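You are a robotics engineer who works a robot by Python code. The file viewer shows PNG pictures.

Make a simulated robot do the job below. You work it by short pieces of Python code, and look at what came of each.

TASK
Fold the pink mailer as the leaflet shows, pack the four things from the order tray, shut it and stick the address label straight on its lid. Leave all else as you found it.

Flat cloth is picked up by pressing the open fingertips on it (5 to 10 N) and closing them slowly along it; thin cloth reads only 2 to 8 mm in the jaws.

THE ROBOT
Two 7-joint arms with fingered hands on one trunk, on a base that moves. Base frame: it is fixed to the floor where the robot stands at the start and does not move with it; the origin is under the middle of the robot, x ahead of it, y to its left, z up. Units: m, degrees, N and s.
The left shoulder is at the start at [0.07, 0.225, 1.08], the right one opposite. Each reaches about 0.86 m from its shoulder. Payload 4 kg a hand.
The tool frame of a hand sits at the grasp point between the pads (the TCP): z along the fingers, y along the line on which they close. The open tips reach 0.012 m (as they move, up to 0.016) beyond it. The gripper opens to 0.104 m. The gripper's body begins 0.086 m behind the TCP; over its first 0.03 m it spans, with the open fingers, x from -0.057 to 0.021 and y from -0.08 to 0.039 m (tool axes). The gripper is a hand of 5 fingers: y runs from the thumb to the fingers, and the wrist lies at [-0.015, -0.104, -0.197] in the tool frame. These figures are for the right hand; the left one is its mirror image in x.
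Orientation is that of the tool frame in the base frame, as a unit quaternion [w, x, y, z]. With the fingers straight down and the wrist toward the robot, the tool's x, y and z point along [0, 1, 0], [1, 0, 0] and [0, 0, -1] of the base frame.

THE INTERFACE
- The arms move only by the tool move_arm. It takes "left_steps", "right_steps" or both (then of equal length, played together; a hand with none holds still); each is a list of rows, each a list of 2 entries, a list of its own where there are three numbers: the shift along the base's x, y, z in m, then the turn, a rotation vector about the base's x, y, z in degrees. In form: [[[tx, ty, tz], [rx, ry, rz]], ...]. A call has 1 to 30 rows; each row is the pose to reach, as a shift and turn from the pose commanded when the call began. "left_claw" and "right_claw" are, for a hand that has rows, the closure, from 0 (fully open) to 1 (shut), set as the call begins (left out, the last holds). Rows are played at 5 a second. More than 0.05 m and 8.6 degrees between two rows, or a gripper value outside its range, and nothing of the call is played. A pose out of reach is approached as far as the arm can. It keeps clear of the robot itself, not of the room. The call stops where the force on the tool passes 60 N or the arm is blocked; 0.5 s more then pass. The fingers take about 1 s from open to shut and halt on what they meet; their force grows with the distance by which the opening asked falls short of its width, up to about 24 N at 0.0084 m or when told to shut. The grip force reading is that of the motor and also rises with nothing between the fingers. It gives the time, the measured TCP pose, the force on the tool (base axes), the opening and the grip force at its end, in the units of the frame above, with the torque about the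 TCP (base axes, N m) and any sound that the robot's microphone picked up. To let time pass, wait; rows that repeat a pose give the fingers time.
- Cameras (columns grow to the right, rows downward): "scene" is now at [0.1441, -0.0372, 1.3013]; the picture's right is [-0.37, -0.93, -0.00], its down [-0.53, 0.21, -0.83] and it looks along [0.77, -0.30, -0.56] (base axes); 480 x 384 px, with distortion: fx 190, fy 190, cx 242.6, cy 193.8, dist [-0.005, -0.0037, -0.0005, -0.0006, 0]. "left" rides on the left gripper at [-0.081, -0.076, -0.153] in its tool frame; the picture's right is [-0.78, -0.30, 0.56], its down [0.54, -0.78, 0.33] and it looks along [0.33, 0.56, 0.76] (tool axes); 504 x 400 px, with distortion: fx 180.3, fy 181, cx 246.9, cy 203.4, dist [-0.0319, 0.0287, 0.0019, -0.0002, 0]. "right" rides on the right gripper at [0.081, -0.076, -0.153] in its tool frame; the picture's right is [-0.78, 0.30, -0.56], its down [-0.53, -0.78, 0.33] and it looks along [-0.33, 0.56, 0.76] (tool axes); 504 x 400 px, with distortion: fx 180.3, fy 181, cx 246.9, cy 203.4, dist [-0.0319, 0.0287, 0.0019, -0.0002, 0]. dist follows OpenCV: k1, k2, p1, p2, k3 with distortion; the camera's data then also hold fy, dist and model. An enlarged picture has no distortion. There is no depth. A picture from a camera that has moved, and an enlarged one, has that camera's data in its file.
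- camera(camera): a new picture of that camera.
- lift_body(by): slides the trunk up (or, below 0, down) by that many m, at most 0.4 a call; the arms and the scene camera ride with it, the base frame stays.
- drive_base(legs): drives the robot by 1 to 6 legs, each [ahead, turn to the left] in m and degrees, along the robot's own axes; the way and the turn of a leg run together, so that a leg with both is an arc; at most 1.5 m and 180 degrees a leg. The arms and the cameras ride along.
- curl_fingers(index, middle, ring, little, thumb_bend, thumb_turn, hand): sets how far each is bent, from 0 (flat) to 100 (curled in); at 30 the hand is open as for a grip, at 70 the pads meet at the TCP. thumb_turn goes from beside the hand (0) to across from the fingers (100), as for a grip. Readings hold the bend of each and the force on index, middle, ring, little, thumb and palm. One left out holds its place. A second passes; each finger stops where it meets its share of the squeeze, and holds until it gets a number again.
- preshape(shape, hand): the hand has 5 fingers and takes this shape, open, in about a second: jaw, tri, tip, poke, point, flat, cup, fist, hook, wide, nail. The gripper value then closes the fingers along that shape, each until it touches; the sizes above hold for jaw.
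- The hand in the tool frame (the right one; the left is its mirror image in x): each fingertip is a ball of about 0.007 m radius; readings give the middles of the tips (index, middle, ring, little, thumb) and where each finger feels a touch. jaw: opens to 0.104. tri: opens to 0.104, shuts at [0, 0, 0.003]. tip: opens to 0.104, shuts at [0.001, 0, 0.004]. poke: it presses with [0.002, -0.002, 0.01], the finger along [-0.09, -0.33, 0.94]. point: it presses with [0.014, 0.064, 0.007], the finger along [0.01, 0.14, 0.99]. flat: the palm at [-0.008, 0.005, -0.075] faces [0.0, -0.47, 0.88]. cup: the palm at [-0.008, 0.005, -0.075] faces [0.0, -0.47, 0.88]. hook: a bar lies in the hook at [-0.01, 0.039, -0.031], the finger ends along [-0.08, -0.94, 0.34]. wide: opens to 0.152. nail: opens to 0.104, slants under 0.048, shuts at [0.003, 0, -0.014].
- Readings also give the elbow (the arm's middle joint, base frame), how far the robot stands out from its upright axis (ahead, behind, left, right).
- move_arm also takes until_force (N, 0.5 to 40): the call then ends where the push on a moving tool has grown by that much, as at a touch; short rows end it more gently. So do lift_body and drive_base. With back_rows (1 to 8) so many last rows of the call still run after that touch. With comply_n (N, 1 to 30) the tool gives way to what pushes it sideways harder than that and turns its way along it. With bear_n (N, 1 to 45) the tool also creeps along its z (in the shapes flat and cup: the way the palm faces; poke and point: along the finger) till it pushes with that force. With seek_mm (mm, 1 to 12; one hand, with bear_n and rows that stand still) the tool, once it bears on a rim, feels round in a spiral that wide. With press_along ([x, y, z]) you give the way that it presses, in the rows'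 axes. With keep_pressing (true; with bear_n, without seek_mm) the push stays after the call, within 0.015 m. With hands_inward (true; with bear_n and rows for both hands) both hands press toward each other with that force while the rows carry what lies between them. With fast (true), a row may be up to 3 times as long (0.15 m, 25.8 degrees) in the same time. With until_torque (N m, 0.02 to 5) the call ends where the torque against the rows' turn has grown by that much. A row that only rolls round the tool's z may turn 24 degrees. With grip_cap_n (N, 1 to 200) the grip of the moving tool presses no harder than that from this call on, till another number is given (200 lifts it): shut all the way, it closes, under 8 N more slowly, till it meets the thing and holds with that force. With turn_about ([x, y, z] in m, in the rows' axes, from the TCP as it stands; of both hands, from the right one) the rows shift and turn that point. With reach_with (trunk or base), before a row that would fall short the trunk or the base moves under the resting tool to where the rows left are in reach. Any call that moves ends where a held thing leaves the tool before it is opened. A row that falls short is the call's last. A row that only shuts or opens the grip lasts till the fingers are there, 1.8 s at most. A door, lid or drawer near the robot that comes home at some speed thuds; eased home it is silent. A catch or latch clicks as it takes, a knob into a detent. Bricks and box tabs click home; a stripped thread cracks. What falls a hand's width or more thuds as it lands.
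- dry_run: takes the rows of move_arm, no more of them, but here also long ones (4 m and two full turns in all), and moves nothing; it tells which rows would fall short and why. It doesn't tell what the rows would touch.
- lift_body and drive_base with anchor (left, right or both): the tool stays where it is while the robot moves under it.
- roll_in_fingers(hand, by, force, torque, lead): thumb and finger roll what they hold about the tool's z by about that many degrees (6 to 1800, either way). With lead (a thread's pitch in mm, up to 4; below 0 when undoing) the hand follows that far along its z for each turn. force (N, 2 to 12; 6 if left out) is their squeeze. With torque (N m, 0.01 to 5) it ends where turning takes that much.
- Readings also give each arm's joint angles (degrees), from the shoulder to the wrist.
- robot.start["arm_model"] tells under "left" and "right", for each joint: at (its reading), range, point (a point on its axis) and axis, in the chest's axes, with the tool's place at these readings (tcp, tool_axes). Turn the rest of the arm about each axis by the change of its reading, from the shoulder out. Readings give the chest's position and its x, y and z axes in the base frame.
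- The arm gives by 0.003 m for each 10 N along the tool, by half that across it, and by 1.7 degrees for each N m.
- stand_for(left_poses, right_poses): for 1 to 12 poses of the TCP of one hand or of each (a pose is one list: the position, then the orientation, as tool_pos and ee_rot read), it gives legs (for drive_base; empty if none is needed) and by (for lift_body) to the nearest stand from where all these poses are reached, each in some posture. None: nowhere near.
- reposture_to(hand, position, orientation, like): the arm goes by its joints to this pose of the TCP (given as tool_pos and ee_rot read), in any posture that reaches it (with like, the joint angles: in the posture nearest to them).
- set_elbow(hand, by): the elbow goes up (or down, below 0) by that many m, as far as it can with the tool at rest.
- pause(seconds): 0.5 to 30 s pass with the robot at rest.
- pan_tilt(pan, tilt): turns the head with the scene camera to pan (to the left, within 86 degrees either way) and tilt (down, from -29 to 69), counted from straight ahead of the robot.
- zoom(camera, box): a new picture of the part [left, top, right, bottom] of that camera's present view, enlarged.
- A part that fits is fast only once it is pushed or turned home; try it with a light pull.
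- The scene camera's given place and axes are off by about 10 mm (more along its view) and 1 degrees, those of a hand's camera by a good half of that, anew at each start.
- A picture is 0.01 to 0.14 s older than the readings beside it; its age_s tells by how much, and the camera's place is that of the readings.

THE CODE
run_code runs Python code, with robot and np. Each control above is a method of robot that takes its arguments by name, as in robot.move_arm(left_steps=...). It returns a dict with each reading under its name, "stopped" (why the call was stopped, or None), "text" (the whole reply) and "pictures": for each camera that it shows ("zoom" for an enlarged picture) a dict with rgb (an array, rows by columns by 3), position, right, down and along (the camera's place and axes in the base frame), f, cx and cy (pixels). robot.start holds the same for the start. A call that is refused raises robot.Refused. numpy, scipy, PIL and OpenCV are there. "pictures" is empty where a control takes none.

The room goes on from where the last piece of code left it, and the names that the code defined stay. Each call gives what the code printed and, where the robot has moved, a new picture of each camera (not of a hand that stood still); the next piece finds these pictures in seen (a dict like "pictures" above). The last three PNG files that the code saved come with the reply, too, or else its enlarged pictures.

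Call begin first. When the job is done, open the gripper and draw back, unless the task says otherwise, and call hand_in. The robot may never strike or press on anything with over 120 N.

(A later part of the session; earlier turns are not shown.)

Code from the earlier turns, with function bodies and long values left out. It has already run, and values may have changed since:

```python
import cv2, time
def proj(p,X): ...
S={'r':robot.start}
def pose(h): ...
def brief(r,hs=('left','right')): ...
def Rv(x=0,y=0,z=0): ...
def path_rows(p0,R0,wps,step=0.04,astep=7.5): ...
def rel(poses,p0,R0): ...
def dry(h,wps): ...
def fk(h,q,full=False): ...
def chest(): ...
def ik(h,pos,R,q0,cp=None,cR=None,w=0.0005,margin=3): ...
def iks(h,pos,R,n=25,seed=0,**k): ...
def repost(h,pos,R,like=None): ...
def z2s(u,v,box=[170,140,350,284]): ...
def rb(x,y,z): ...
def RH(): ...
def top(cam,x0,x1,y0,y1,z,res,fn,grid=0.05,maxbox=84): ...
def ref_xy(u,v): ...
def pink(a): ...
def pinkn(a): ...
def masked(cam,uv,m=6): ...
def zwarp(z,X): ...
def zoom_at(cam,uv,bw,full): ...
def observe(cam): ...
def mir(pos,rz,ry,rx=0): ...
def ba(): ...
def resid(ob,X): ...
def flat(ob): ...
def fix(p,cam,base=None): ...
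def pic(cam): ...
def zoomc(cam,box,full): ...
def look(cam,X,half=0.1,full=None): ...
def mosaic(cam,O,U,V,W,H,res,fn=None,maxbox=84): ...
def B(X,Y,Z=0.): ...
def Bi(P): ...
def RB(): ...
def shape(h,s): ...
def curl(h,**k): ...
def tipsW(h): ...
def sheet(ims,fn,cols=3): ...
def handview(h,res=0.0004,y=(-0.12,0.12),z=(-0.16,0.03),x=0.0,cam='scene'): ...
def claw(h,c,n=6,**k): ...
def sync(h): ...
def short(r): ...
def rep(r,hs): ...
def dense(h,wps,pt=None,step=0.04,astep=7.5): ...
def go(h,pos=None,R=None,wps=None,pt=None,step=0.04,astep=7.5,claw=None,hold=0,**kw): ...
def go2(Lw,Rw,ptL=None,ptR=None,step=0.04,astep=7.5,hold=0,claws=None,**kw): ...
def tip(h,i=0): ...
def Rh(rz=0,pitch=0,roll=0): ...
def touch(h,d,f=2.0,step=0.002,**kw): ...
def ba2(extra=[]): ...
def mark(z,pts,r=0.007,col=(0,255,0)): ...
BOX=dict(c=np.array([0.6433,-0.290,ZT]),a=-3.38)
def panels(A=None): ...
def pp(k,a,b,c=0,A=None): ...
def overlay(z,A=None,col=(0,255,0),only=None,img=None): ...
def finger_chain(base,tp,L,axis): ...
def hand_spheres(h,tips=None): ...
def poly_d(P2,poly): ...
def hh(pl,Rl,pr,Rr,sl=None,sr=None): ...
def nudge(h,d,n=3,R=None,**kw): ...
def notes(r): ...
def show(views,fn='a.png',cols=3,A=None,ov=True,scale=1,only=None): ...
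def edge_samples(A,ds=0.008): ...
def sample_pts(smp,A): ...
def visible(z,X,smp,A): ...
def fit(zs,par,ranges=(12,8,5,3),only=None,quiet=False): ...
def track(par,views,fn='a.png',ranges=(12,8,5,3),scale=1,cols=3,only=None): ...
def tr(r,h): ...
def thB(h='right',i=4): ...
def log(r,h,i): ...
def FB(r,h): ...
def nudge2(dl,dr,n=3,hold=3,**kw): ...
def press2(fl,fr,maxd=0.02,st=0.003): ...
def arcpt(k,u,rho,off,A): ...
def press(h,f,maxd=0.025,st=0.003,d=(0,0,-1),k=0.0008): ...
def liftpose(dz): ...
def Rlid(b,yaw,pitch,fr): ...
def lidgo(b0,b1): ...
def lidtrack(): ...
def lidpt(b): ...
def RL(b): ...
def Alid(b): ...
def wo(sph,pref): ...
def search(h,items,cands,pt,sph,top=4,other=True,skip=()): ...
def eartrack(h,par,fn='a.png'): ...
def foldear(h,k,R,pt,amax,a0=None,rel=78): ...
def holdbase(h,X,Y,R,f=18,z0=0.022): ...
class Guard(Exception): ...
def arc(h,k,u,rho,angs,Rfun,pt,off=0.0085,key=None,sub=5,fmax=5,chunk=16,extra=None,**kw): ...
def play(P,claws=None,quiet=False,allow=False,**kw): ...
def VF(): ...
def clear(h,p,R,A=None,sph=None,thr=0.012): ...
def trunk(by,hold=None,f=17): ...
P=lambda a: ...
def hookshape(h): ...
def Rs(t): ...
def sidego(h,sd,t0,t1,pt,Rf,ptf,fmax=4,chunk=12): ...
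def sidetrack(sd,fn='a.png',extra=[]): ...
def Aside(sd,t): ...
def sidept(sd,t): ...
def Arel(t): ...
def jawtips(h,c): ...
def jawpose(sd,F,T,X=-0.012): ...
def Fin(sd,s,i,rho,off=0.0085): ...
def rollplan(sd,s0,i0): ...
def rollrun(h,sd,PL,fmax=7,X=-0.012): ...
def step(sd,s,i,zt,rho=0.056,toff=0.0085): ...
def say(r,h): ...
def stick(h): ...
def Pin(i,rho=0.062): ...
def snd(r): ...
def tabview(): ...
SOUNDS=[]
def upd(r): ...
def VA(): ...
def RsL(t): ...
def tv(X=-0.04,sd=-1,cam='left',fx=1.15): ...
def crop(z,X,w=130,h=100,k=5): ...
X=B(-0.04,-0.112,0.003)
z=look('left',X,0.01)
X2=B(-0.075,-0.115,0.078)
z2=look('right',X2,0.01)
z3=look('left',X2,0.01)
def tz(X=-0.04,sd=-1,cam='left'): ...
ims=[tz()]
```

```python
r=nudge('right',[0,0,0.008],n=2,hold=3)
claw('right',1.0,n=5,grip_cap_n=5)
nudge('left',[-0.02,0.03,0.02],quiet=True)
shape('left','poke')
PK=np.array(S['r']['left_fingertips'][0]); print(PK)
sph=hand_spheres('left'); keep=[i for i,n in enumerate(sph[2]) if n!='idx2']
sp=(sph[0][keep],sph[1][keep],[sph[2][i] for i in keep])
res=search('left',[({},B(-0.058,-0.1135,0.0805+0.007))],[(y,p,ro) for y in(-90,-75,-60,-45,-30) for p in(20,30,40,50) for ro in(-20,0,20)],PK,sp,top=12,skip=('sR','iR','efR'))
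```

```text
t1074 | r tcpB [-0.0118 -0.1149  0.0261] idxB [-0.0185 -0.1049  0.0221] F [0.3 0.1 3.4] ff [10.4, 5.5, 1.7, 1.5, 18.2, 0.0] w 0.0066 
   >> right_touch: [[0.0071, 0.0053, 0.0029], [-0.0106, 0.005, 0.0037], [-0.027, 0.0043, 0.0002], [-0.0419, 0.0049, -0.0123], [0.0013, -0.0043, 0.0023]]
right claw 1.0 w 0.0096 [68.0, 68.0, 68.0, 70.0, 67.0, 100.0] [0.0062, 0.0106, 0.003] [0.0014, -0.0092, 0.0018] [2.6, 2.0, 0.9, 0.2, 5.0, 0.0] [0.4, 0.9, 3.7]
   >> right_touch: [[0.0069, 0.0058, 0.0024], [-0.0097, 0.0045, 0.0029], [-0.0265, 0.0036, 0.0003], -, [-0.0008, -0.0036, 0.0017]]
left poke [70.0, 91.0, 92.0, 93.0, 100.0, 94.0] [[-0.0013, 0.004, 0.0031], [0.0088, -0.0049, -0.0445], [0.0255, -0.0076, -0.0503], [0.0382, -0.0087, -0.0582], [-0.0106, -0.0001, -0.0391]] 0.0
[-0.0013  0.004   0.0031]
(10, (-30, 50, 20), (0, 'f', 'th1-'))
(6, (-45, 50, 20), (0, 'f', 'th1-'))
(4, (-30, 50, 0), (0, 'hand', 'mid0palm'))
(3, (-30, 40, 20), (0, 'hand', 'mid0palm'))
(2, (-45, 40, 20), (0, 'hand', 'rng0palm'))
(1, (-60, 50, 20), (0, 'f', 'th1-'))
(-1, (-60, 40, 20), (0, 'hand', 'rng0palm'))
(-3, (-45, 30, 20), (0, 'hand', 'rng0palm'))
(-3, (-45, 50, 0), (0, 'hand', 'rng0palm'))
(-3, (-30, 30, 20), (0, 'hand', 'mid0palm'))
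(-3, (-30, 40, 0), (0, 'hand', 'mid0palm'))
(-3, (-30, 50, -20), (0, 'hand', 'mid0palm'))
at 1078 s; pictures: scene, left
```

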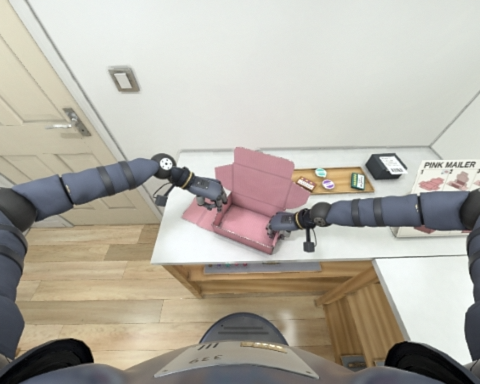

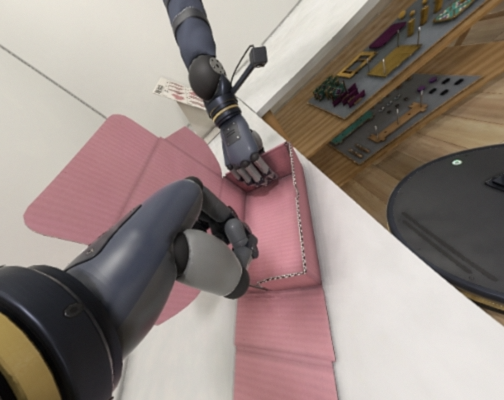

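```python
CL=np.array([-0.081,-0.076,-0.153])
P=B(-0.058,-0.1135,0.0875)
for c in[(-30,50,20),(-45,50,20),(-45,40,20),(-30,40,20),(-30,50,0),(-15,45,20),(-15,45,30),(0,45,30)]:
    R=Rh(*c); p=P-R.apply(PK); q,e,a,_=ik('left',p,R,np.array(S['r']['left_joint angles']))
    print(c,'cam',Bi(p+R.apply(CL)).round(3),'finger',RB().inv().apply(R.apply([0.09,-0.33,0.94])).round(2),q.round(),round(e,4),clear('left',p,R,sph=sp,thr=0.012),hh(p,R,*pose('right')))
```

```text
(-30, 50, 20) cam [-0.25  -0.104  0.097] finger [ 0.63  0.07 -0.77] [ 25.  26. -87. 102. 104.  33. -92.] 0.0 {'f': (10, 'th1-')} (25, 'mid0', 'palm')
(-45, 50, 20) cam [-0.241 -0.055  0.097] finger [ 0.63 -0.09 -0.77] [ 35.  30. -91.  98.  81.  21. -62.] 0.0 {'f': (6, 'th1-')} (22, 'rng0', 'palm')
(-45, 40, 20) cam [-0.242 -0.069  0.124] finger [ 0.53  0.04 -0.85] [ 43.  29. -99. 105. 125.  26. -98.] 0.0 {'f': (11, 'th1-')} (17, 'rng0', 'palm')
(-30, 40, 20) cam [-0.247 -0.118  0.124] finger [ 0.51  0.17 -0.85] [  35.   25.  -95.  107.  131.   44. -110.] 0.0 {} (18, 'mid0', 'palm')
(-30, 50, 0) cam [-0.246 -0.097  0.127] finger [ 0.48 -0.18 -0.86] [ 26.  28. -86. 101. 101.  30. -68.] 0.0 {'f': (11, 'th1-')} (19, 'mid0', 'palm')
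(-15, 45, 20) cam [-0.243 -0.16   0.111] finger [ 0.52  0.27 -0.81] [  22.   19.  -88.  103.  119.   53. -110.] 0.0 {} (21, 'mid0', 'palm')
(-15, 45, 30) cam [-0.244 -0.163  0.094] finger [ 0.55  0.4  -0.73] [  21.   18.  -87.  102.  117.   55. -120.] 0.0 {} (22, 'mid0', 'palm')
(0, 45, 30) cam [-0.225 -0.209  0.094] finger [ 0.43  0.53 -0.73] [  15.    9.  -84.   96.  113.   68. -122.] 0.0 {} (9, 'palm', 'cam')
at 1078 s; pictures: none, as the robot has not moved
```

```python
Rp=Rh(-30,40,20)
go('left',wps=[(B(-0.08,0.0,0.15),Rh(-50,30,10)),(B(-0.075,-0.1135,0.125),Rp)],pt=PK,hold=3)
print(S['r']['left_joint angles'])
X2=B(-0.075,-0.115,0.074); z3=look('left',X2,0.01)
print(Bi(z3['position']))
def rectYZ(cam,X,y0,y1,z0,z1,res=0.00005):
    z=look(cam,B(X,(y0+y1)/2,(z0+z1)/2),max(abs(y1-y0),z1-z0)*0.6)
    Y,Z=np.meshgrid(np.arange(y0,y1,-res),np.arange(z1,z0,-res)); W=BOX['c']+RB().apply(np.stack([np.full(Y.size,X),Y.ravel(),Z.ravel()],1))
    uv=proj(z,W).reshape(*Y.shape,2).astype(np.float32); im=cv2.remap(z['rgb'],uv[...,0],uv[...,1],cv2.INTER_CUBIC)
    for y in np.arange(np.ceil(y1*200)/200,y0,0.005):
        u=int((y0-y)/res); cv2.line(im,(u,0),(u,12),(0,0,255),1); cv2.putText(im,'%.0f'%(y*1000),(u-15,26),0,0.4,(0,0,255))
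    for zz in np.arange(np.ceil(z0*200)/200,z1,0.005):
        v=int((z1-zz)/res); cv2.line(im,(0,v),(12,v),(0,0,255),1); cv2.putText(im,'%.0f'%(zz*1000),(14,v+4),0,0.4,(0,0,255))
    return im
sheet([rectYZ('left',-0.074,-0.1,-0.13,0.06,0.09),cv2.resize(look('left',B(-0.075,-0.11,0.05),0.06)['rgb'],None,fx=1.5,fy=1.5)],'a.png',2)
```

```text
t1081 | l tcpB [-0.0799 -0.1086  0.1265] idxB [-0.0783 -0.1112  0.1244] F [ 0.3 -0.  -0.2] ff [0.0, 0.0, 0.0, 0.1, 0.1, 0.0] w 0.0000 
   >> right_touch: [[0.0072, 0.006, 0.0032], [-0.0112, 0.005, 0.0035], [-0.027, 0.0041, -0.0007], -, [0.0005, -0.0039, 0.0017]]
[-1.8, 17.2, -54.2, 116.0, -18.8, -26.0, 7.2]
[-0.2614 -0.1207  0.1639]
at 1081 s; pictures: scene, left, a.png
```

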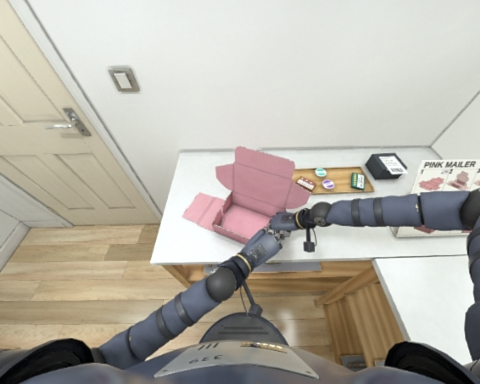

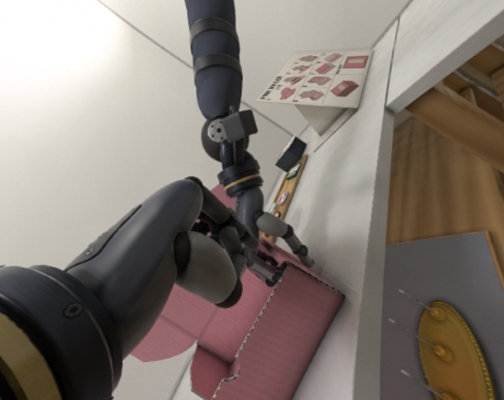

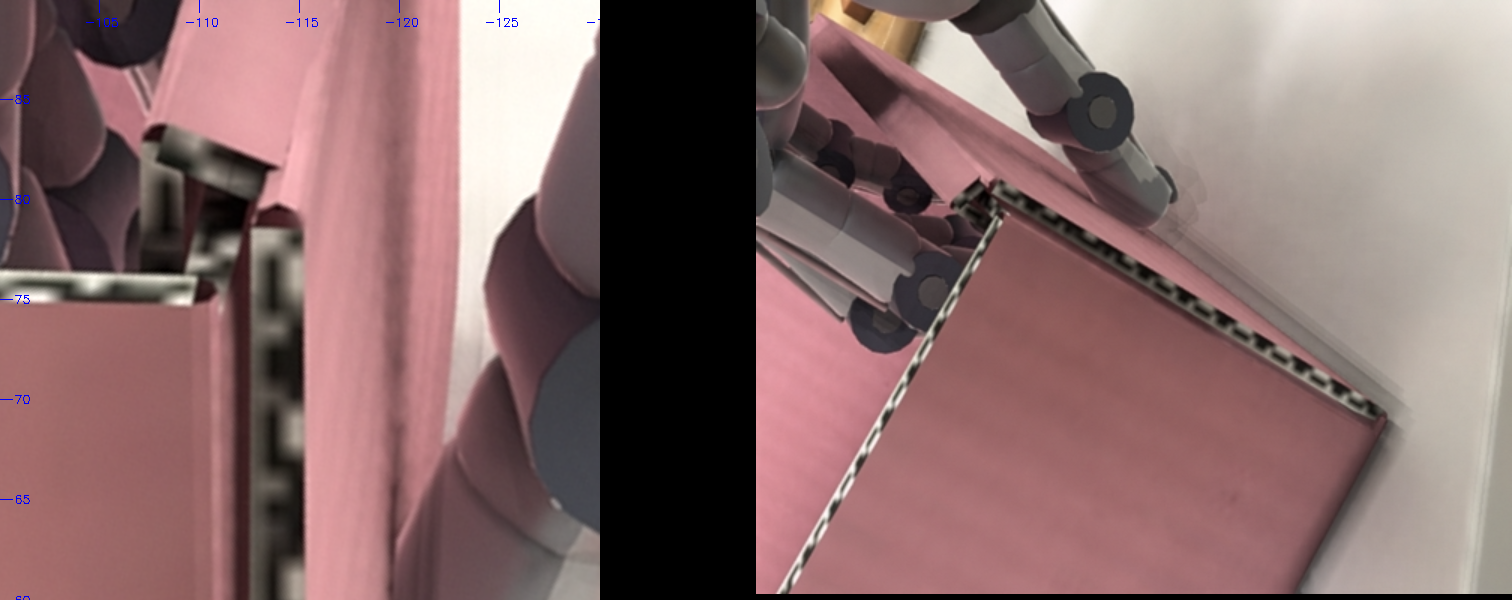

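```python
def prof(): return rectYZ('left',-0.074,-0.1,-0.125,0.07,0.095)
PK=np.array(S['r']['left_fingertips'][0])
go('left',B(-0.06,-0.1095,0.100),Rp,pt=PK,step=0.01,hold=3)
for k in range(2):
    e=np.array([-0.06,-0.1095,0.096])-Bi(tip('left')); nudge('left',e,quiet=True,hold=3)
print(Bi(tip('left')))
ims=[prof()]
for k in range(9):
    r=nudge('left',[0,0,-0.003],n=2,hold=3,quiet=True); F=FB(r,'left'); print(F.round(1),r['left_finger forces'],Bi(tip('left')).round(4),'| R',FB(r,'right').round(1),r['right_finger forces'])
    if F[2]>1.5: ims.append(prof())
    if F[2]>20: break
sheet(ims[-6:],'a.png',3); print(SOUNDS)
```

```text
t1082 | l tcpB [-0.0605 -0.1073  0.1026] idxB [-0.059  -0.1099  0.1005] F [ 0.  -0.1  0. ] ff [0.1, 0.0, 0.1, 0.1, 0.0, 0.0] w 0.0000 
   >> right_touch: [[0.0071, 0.0066, 0.0034], [-0.011, 0.0048, 0.0027], [-0.0275, 0.0044, -0.0003], -, [0.0003, -0.0038, 0.0017]]
Traceback (most recent call last):
  File "code29", line 4, in nudge
    return go(h,p+d,R,step=kw.pop('step',max(L/n,1e-4)),hold=kw.pop('hold',2),**kw)
  File "code25", line 43, in go
    return play({h:P},{h:claw} if claw is not None else None,**kw)
  File "code80", line 4, in play
    r=_play(P,claws,quiet,**kw)
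  File "code40", line 11, in play
    r=upd(robot.move_arm(**a,**kw))
          ~~~~~~~~~~~~~~^^^^^^^^^^
Refused: row 1 steps farther than a row can; nothing moved
at 1082 s; pictures: scene, left
```

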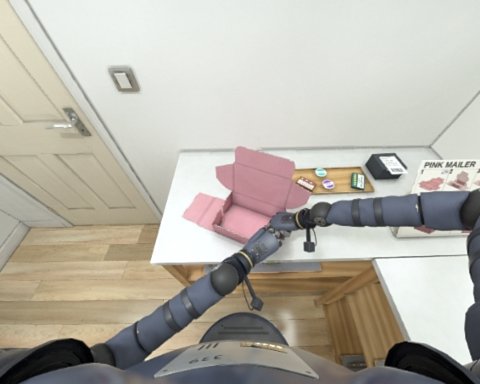

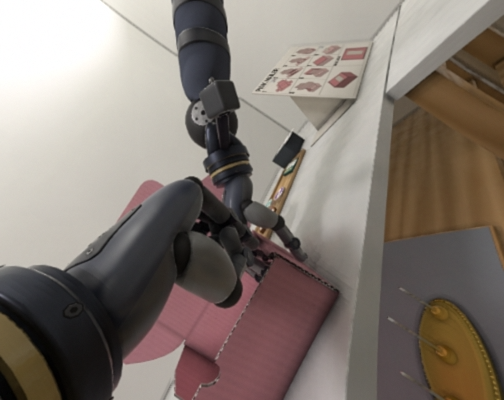

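```python
_nudge=nudge
def nudge(h,d,n=3,R=None,**kw):
    assert np.linalg.norm(d)<0.13,'nudge too long'
    return _nudge(h,d,n,R,**kw)
def tB(h,i=0): return Bi(tipsW(h)[i])
print(tB('left'))
for k in range(2):
    e=np.array([-0.06,-0.1095,0.096])-tB('left'); assert np.linalg.norm(e)<0.01; nudge('left',e,quiet=True,hold=3)
print(tB('left'))
ims=[prof()]
for k in range(9):
    r=nudge('left',[0,0,-0.003],n=2,hold=3,quiet=True); F=FB(r,'left'); print(F.round(1),r['left_finger forces'],tB('left').round(4),'| R',FB(r,'right').round(1),r['right_finger forces'])
    if F[2]>1.5: ims.append(prof())
    if F[2]>20: break
sheet(ims[-6:],'a.png',3); print(SOUNDS)
```

```text
[-0.059  -0.1099  0.1005]
[-0.0597 -0.1111  0.0943]
[-0.1  0.1 -0.4] [0.0, 0.0, 0.0, 0.1, 0.0, 0.0] [-0.0593 -0.1121  0.0931] | R [-0.7  0.1  3.1] [2.1, 1.4, 0.7, 0.4, 4.8, 0.1]
[ 0.3 -0.1  1.3] [2.0, 0.0, 0.0, 0.1, 0.0, 0.0] [-0.0564 -0.112   0.0892] | R [-0.1  0.2  2.5] [2.2, 1.5, 0.8, 0.3, 4.6, 0.0]
[ 1.2 -1.3  4.7] [4.9, 0.0, 0.1, 0.1, 0.0, 0.0] [-0.0576 -0.1109  0.091 ] | R [-0.1  0.8  2.2] [2.3, 1.5, 0.9, 0.5, 4.6, 0.1]
[ 0.  -0.3  8. ] [7.6, 0.0, 0.0, 0.1, 0.0, 0.0] [-0.0573 -0.1122  0.0879] | R [0.7 0.5 2.1] [2.2, 0.9, 0.9, 0.5, 4.0, 0.0]
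[ 0.5 -0.5 11.8] [11.7, 0.0, 0.0, 0.0, 0.1, 0.0] [-0.0586 -0.1118  0.0887] | R [0.9 0.3 2.2] [2.2, 1.0, 0.9, 0.4, 4.0, 0.0]
[-0.1 -0.3 15.1] [15.0, 0.1, 0.0, 0.0, 0.1, 0.1] [-0.0588 -0.1096  0.0873] | R [1.3 0.2 1.4] [2.2, 1.5, 0.9, 0.4, 4.6, 0.0]
   ** SOUND heard: click, click
[-1.   0.7 19.9] [19.0, 0.0, 0.0, 0.0, 0.0, 0.0] [-0.0575 -0.1122  0.0856] | R [ 2.2 -0.1  0.6] [2.2, 1.2, 0.8, 0.3, 4.5, 0.0]
[-1.9  1.3 23. ] [22.3, 0.1, 0.0, 0.0, 0.0, 0.0] [-0.0576 -0.1128  0.0861] | R [ 2.4 -0.1 -0. ] [1.7, 1.5, 0.6, 0.3, 4.3, 0.0]
[(1093.9, 'heard: click, click')]
at 1095 s; pictures: scene, left, a.png
```

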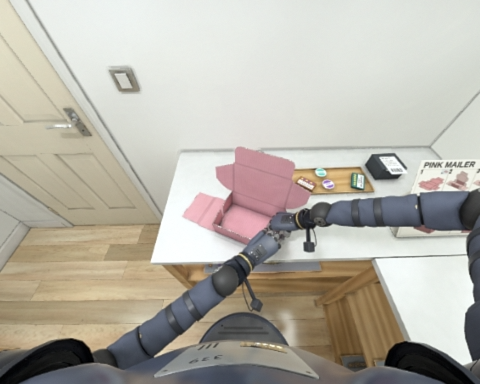

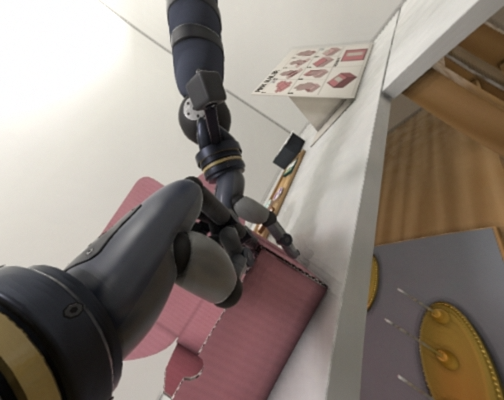

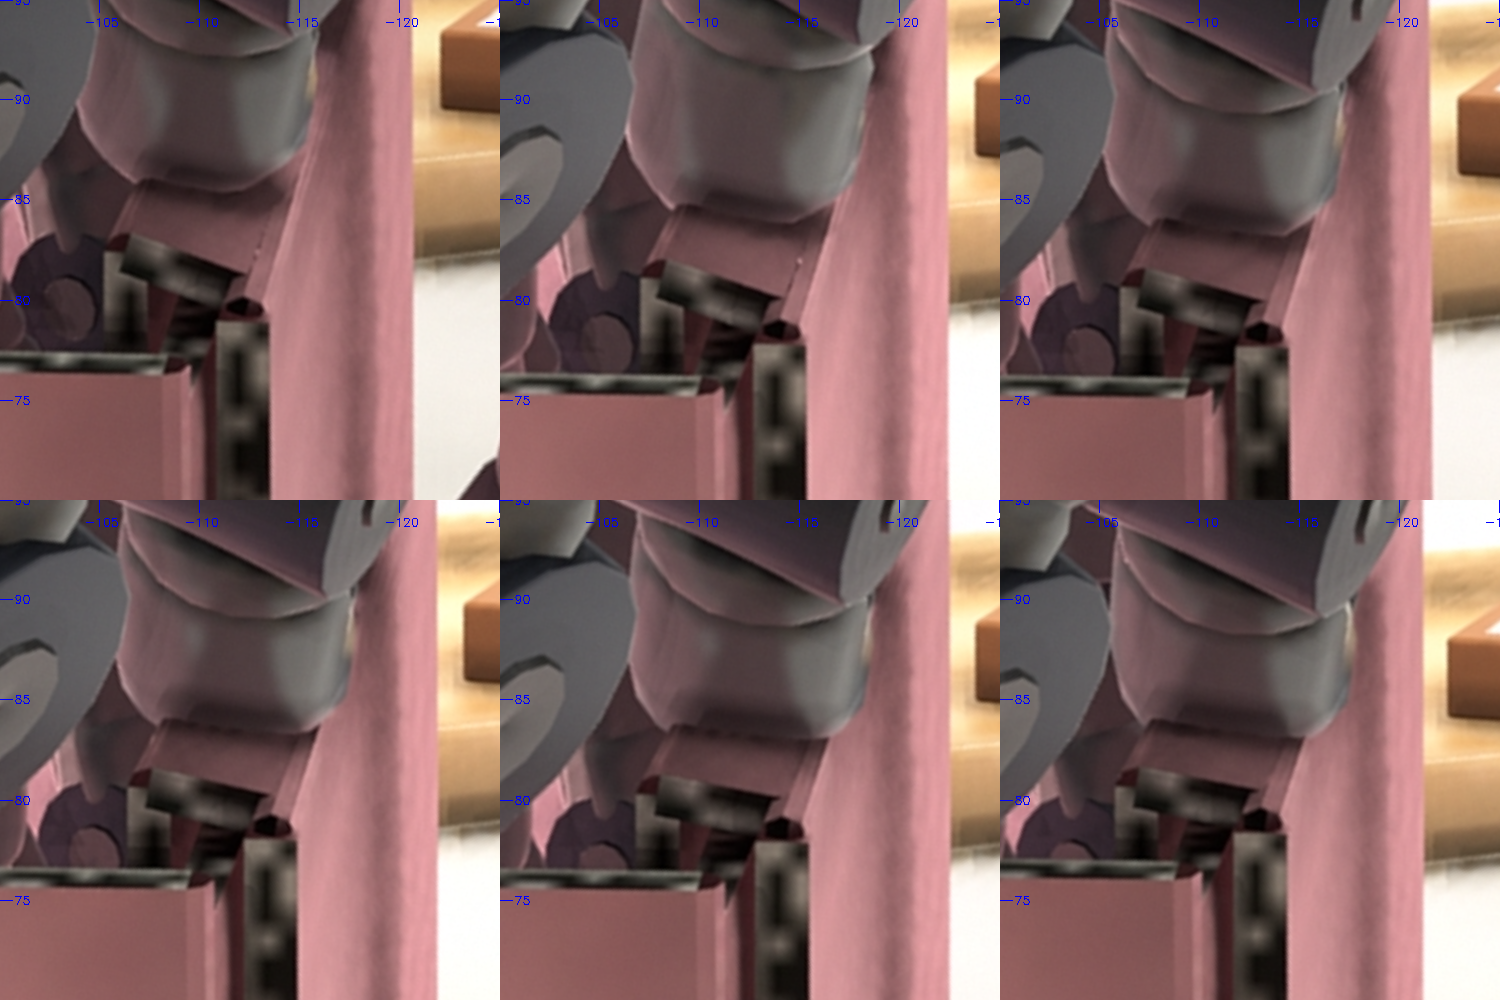

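```python
ims=[]
claw('right',0.86,n=5); ims.append(prof())
for k in range(5):
    r=nudge('left',[0,0.0003,-0.003],n=2,hold=3,quiet=True); F=FB(r,'left'); print(F.round(1),r['left_finger forces'],tB('left').round(4),'| R',FB(r,'right').round(1),r['right_finger forces'])
    ims.append(prof())
    if F[2]>36: break
sheet(ims[-6:],'a.png',3); print(SOUNDS)
```

```text
right claw 0.86 w 0.0154 [65.0, 65.0, 64.0, 64.0, 64.0, 100.0] [0.0065, 0.0138, 0.0036] [-0.0001, -0.0141, 0.0033] [0.0, 0.0, 0.0, 0.0, 0.0, 0.0] [-0.3, 0.2, -0.1]
   >> left_touch: [[-0.0018, 0.0005, 0.0059], -, -, -, -]
[-3.2  1.5 25.9] [24.6, 0.0, 0.0, 0.1, 0.0, 0.0] [-0.0582 -0.1126  0.0857] | R [-0.2  0.1  0.1] [0.0, 0.0, 0.1, 0.0, 0.0, 0.1]
[-3.8  1.5 30. ] [29.8, 0.0, 0.0, 0.0, 0.0, 0.0] [-0.058  -0.1128  0.0854] | R [-0.2  0.1  0.1] [0.0, 0.0, 0.0, 0.1, 0.0, 0.0]
[-4.5  1.6 33.2] [32.5, 0.1, 0.0, 0.0, 0.0, 0.0] [-0.057  -0.1126  0.0867] | R [-0.1  0.  -0.1] [0.1, 0.1, 0.1, 0.1, 0.0, 0.0]
   ** SOUND heard: click, click
[-4.1  0.7 37.1] [34.9, 0.1, 0.1, 0.0, 0.0, 0.0] [-0.0564 -0.114   0.0856] | R [-0.   0.3  0. ] [0.0, 0.0, 0.1, 0.1, 0.1, 0.1]
[(1093.9, 'heard: click, click'), (1102.7, 'heard: click, click')]
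at 1103 s; pictures: scene, right, a.png
```

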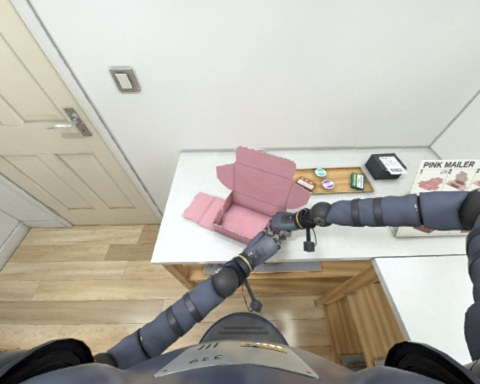

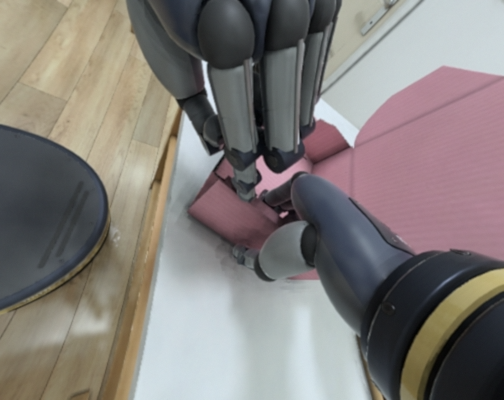

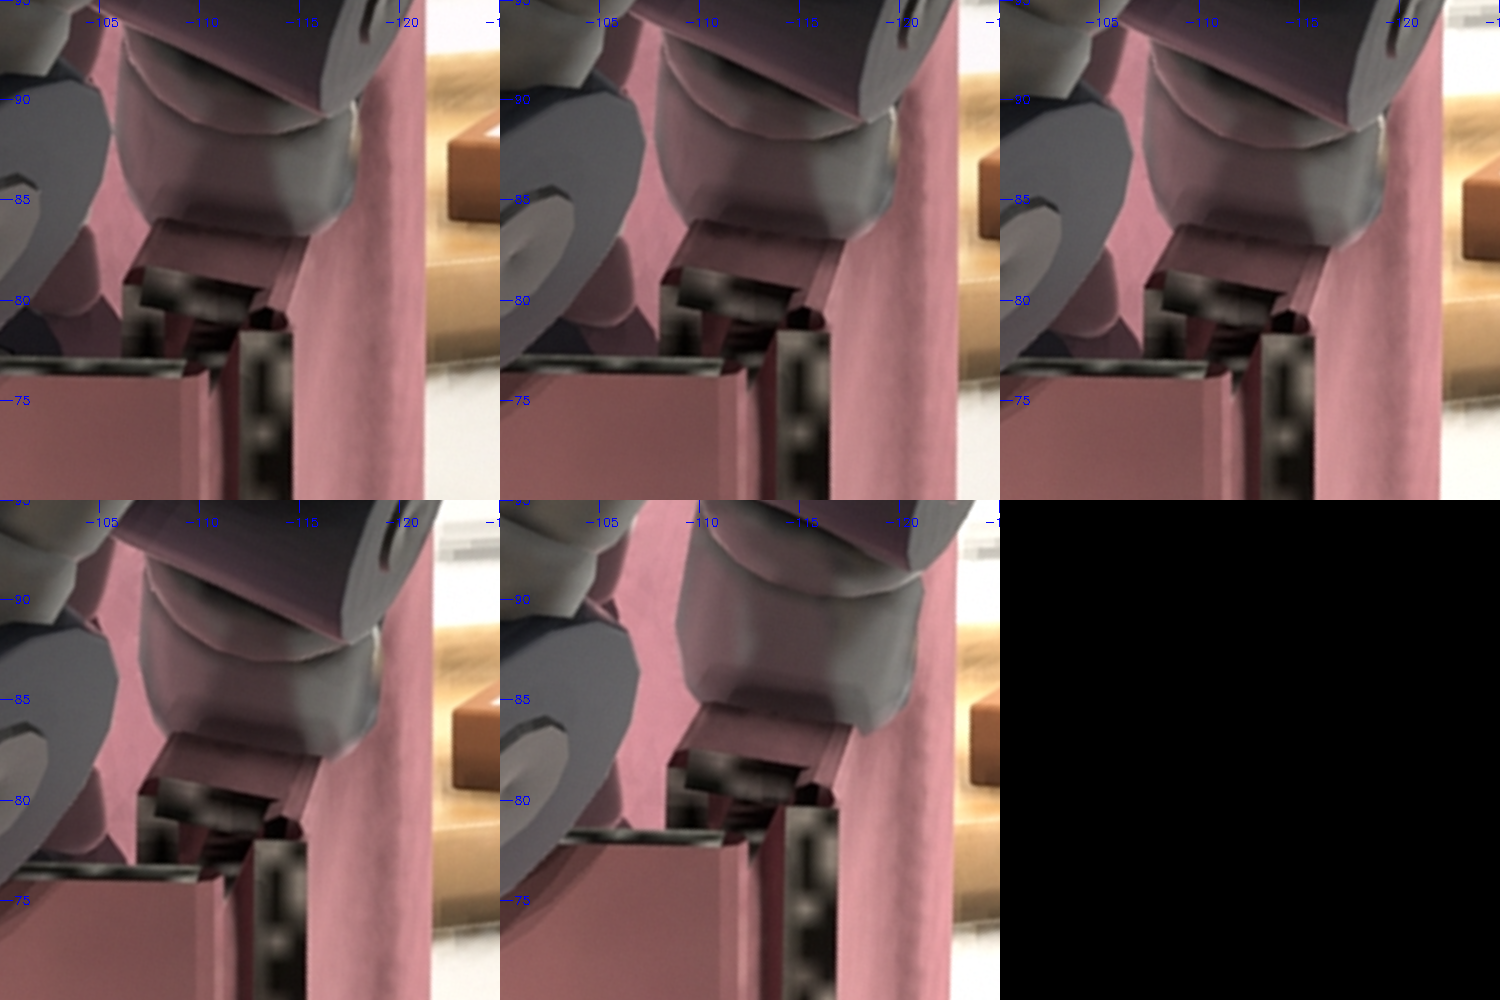

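```python
ims=[]
for dz in(0.008,0.008,0.006,0.006,0.006,0.008):
    r=nudge('left',[0,0,dz],n=2,hold=3,quiet=True); F=FB(r,'left'); print(F.round(1),r['left_finger forces'],tB('left').round(4),'| R',FB(r,'right').round(1),r['right_finger forces'])
    ims.append(prof())
sheet(ims[-6:],'a.png',3); print(SOUNDS)
```

```text
[ 2.1 -0.9 28.4] [28.5, 0.1, 0.1, 0.0, 0.0, 0.0] [-0.058  -0.1127  0.0873] | R [ 0.  -0.1 -0.4] [0.0, 0.1, 0.0, 0.1, 0.0, 0.0]
[ 4.4 -2.9 19. ] [18.4, 0.1, 0.1, 0.0, 0.0, 0.0] [-0.0579 -0.112   0.0869] | R [0.  0.1 0. ] [0.0, 0.0, 0.0, 0.0, 0.0, 0.0]
[ 3.3 -3.6 11.9] [12.4, 0.0, 0.1, 0.0, 0.0, 0.1] [-0.0617 -0.1094  0.0873] | R [-0.2  0.3  0. ] [0.5, 0.1, 0.0, 0.0, 0.1, 0.0]
[ 0.9 -1.4  5.6] [5.3, 0.0, 0.0, 0.1, 0.0, 0.0] [-0.0656 -0.1089  0.0881] | R [-0.2  0.8 -0.2] [0.5, 0.0, 0.0, 0.0, 0.0, 0.0]
[-0.1  0.4 -0.2] [0.1, 0.0, 0.0, 0.0, 0.0, 0.0] [-0.0601 -0.1087  0.0931] | R [-0.3  0.5 -0. ] [0.1, 0.0, 0.0, 0.0, 0.0, 0.0]
[ 0.1 -0.2 -0.2] [0.0, 0.0, 0.0, 0.1, 0.0, 0.1] [-0.059  -0.1092  0.1016] | R [-0.   0.4 -0.5] [0.0, 0.0, 0.0, 0.1, 0.0, 0.0]
[(1093.9, 'heard: click, click'), (1102.7, 'heard: click, click')]
at 1110 s; pictures: scene, left, a.png
```

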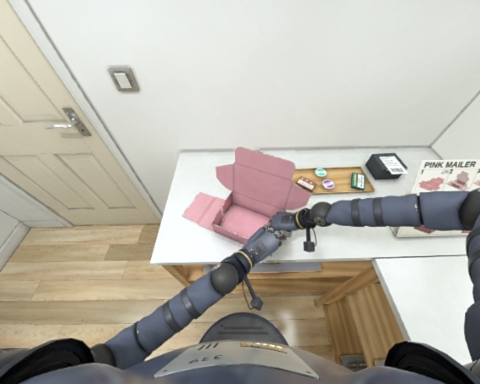

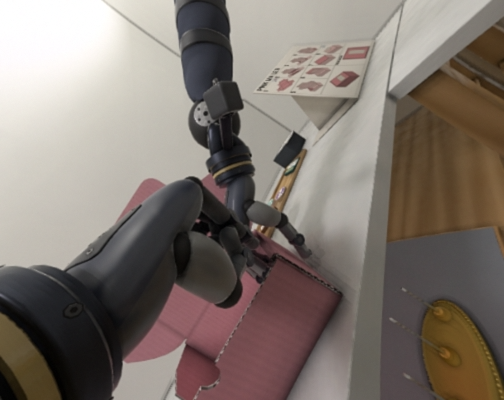

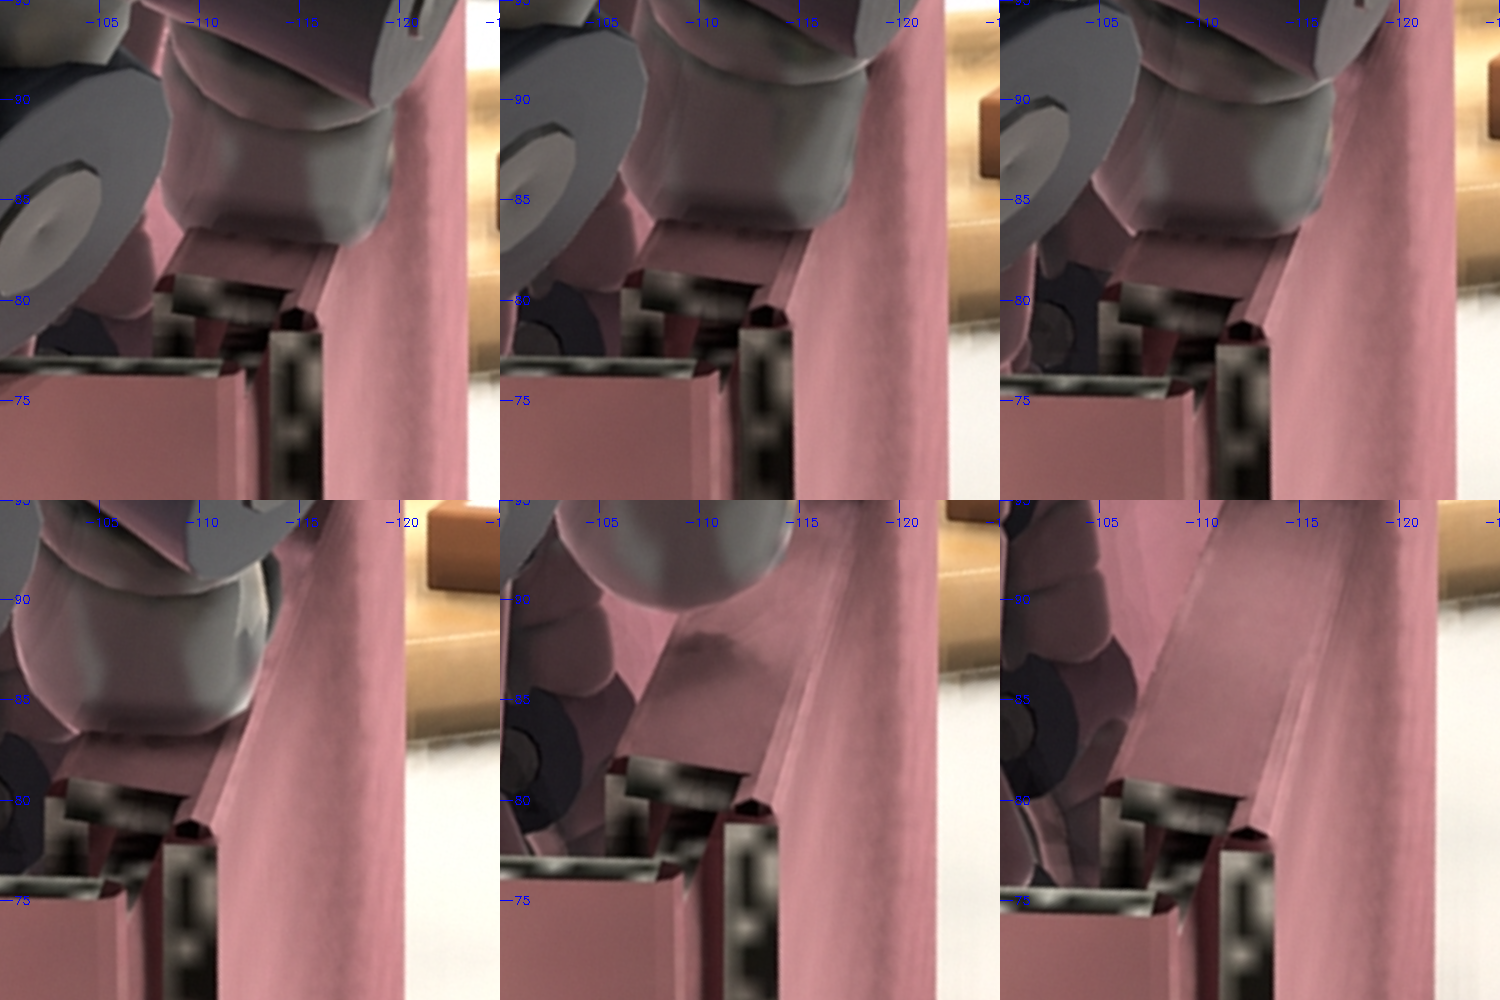

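```python
for k in range(2):
    e=np.array([-0.058,-0.1058,0.093])-tB('left'); assert np.linalg.norm(e)<0.015; nudge('left',e,quiet=True,hold=3)
print(tB('left'))
ims=[prof()]
for k in range(11):
    dy=float(np.clip((-0.1065-tB('left')[1])*0.6,-0.001,0.0012))
    r=nudge('left',[-0.0003,dy,-0.003],n=2,hold=3,quiet=True); F=FB(r,'left'); print(F.round(1),r['left_finger forces'],tB('left').round(4),'| R',FB(r,'right').round(1),r['right_finger forces'])
    if F[2]>3: ims.append(prof())
    if F[2]>26 or tB('left')[2]<0.081: break
sheet(ims[-8:],'a.png',4); print(SOUNDS)
```

```text
[-0.0588 -0.1059  0.093 ]
[-0.1  0.2 -0.3] [0.0, 0.0, 0.1, 0.0, 0.0, 0.0] [-0.0578 -0.1056  0.0898] | R [ 0.1 -0.  -0. ] [0.0, 0.0, 0.0, 0.0, 0.1, 0.1]
[0.5 0.4 0.9] [1.1, 0.0, 0.1, 0.0, 0.1, 0.1] [-0.0601 -0.1053  0.0888] | R [-0.  -0.1 -0.2] [0.0, 0.1, 0.0, 0.1, 0.0, 0.0]
[-0.7  1.7  5.7] [5.6, 0.0, 0.0, 0.0, 0.1, 0.1] [-0.0601 -0.1063  0.0873] | R [-0.3 -0.1  0.2] [0.1, 0.0, 0.0, 0.0, 0.0, 0.0]
[-0.4  1.8  9.1] [10.0, 0.0, 0.0, 0.0, 0.1, 0.0] [-0.0572 -0.1067  0.0881] | R [-0.3  0.1 -0.1] [0.1, 0.0, 0.0, 0.1, 0.0, 0.0]
[-1.7  1.9 13. ] [14.6, 0.0, 0.0, 0.0, 0.1, 0.0] [-0.0572 -0.1069  0.0867] | R [0.3 0.  0. ] [0.0, 0.0, 0.1, 0.1, 0.1, 0.0]
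[-0.1  1.7 18.6] [20.1, 0.0, 0.0, 0.0, 0.0, 0.0] [-0.0571 -0.1068  0.087 ] | R [ 0.   0.1 -0. ] [0.0, 0.1, 0.0, 0.1, 0.1, 0.1]
[ 1.3  1.6 21.9] [24.9, 0.0, 0.0, 0.0, 0.0, 0.0] [-0.06   -0.1076  0.0864] | R [ 0.4 -0.2  0. ] [0.0, 0.0, 0.0, 0.0, 0.0, 0.1]
[ 1.3  1.6 25.3] [27.6, 0.1, 0.0, 0.0, 0.0, 0.0] [-0.0584 -0.1072  0.0866] | R [-0.1  0.1  0.2] [0.0, 0.0, 0.1, 0.0, 0.1, 0.1]
[ 0.3  1.9 27.9] [31.2, 0.0, 0.1, 0.1, 0.1, 0.0] [-0.0593 -0.1068  0.0864] | R [ 0.  -0.2 -0.4] [0.0, 0.1, 0.1, 0.0, 0.0, 0.0]
[(1093.9, 'heard: click, click'), (1102.7, 'heard: click, click')]
at 1125 s; pictures: scene, left, a.png
```

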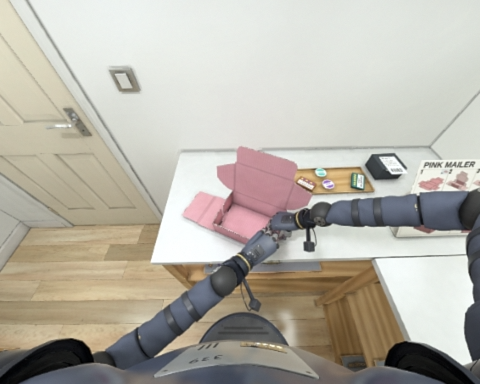

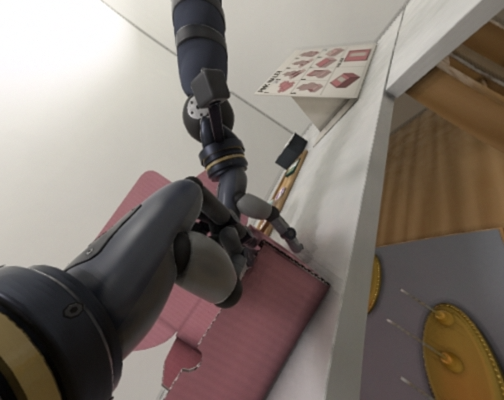

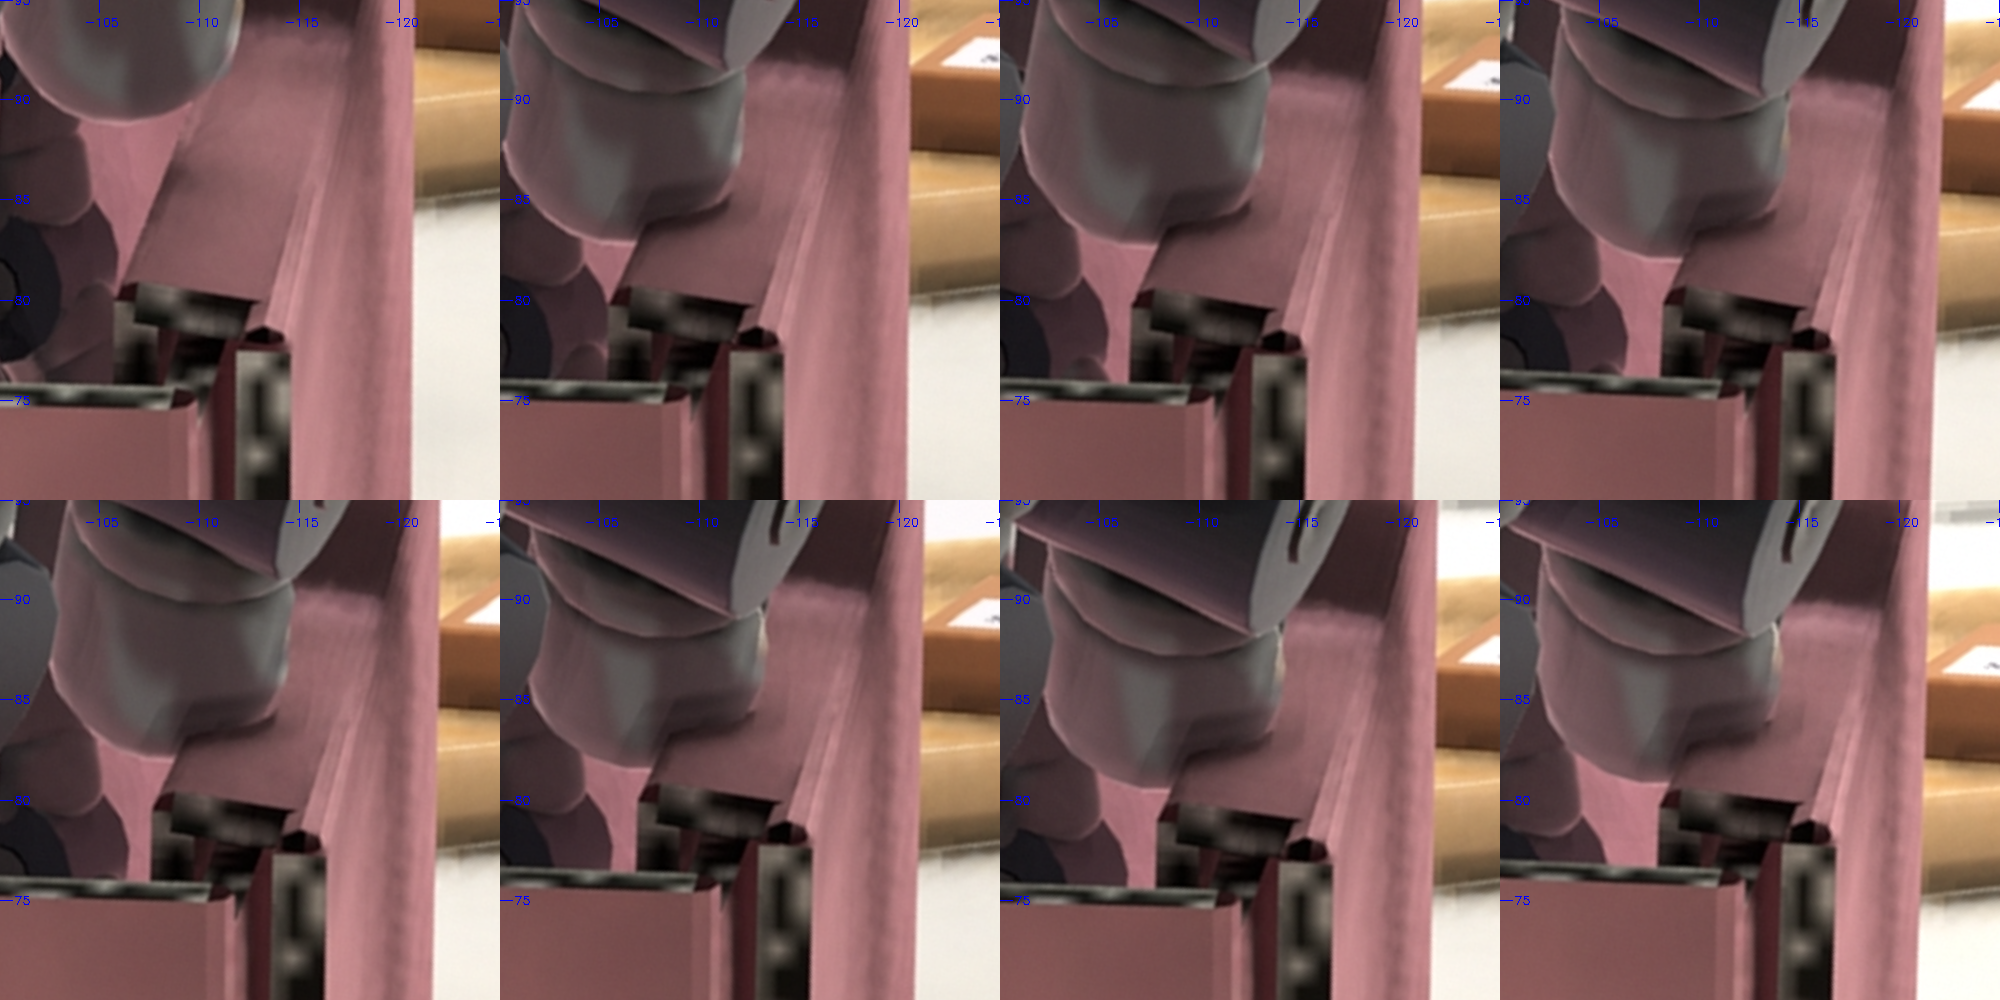

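```python
ims=[]
for dz in(0.012,0.012,0.012):
    r=nudge('left',[0.001,-0.001,dz],n=3,hold=3,quiet=True); F=FB(r,'left'); print(F.round(1),r['left_finger forces'],tB('left').round(4),'| R',FB(r,'right').round(1),r['right_finger forces'])
    ims.append(prof())
claw('right',0.6,n=5); upd(robot.pause(seconds=5)); ims.append(prof())
sheet(ims,'a.png',4); print(SOUNDS)
```

```text
[ 4.8 -0.1 15.9] [17.6, 0.1, 0.0, 0.0, 0.1, 0.0] [-0.0591 -0.1073  0.0887] | R [-0.5  0.4 -0.2] [0.1, 0.1, 0.1, 0.1, 0.1, 0.0]
[-0.1 -0.3  2.8] [2.8, 0.0, 0.0, 0.0, 0.1, 0.1] [-0.0648 -0.1041  0.0883] | R [-0.2  0.2 -0. ] [0.0, 0.1, 0.0, 0.0, 0.0, 0.1]
[0.2 0.1 0. ] [0.1, 0.0, 0.1, 0.1, 0.0, 0.1] [-0.0586 -0.1073  0.1019] | R [0.3 0.1 0. ] [0.1, 0.1, 0.0, 0.0, 0.0, 0.0]
right claw 0.6 w 0.042 [54.0, 54.0, 54.0, 54.0, 53.0, 100.0] [0.0055, 0.0273, 0.0044] [0.0001, -0.0289, 0.0028] [0.1, 0.0, 0.0, 0.1, 0.0, 0.1] [0.7, -0.6, -0.6]
[(1093.9, 'heard: click, click'), (1102.7, 'heard: click, click')]
at 1137 s; pictures: scene, right, left, a.png
```

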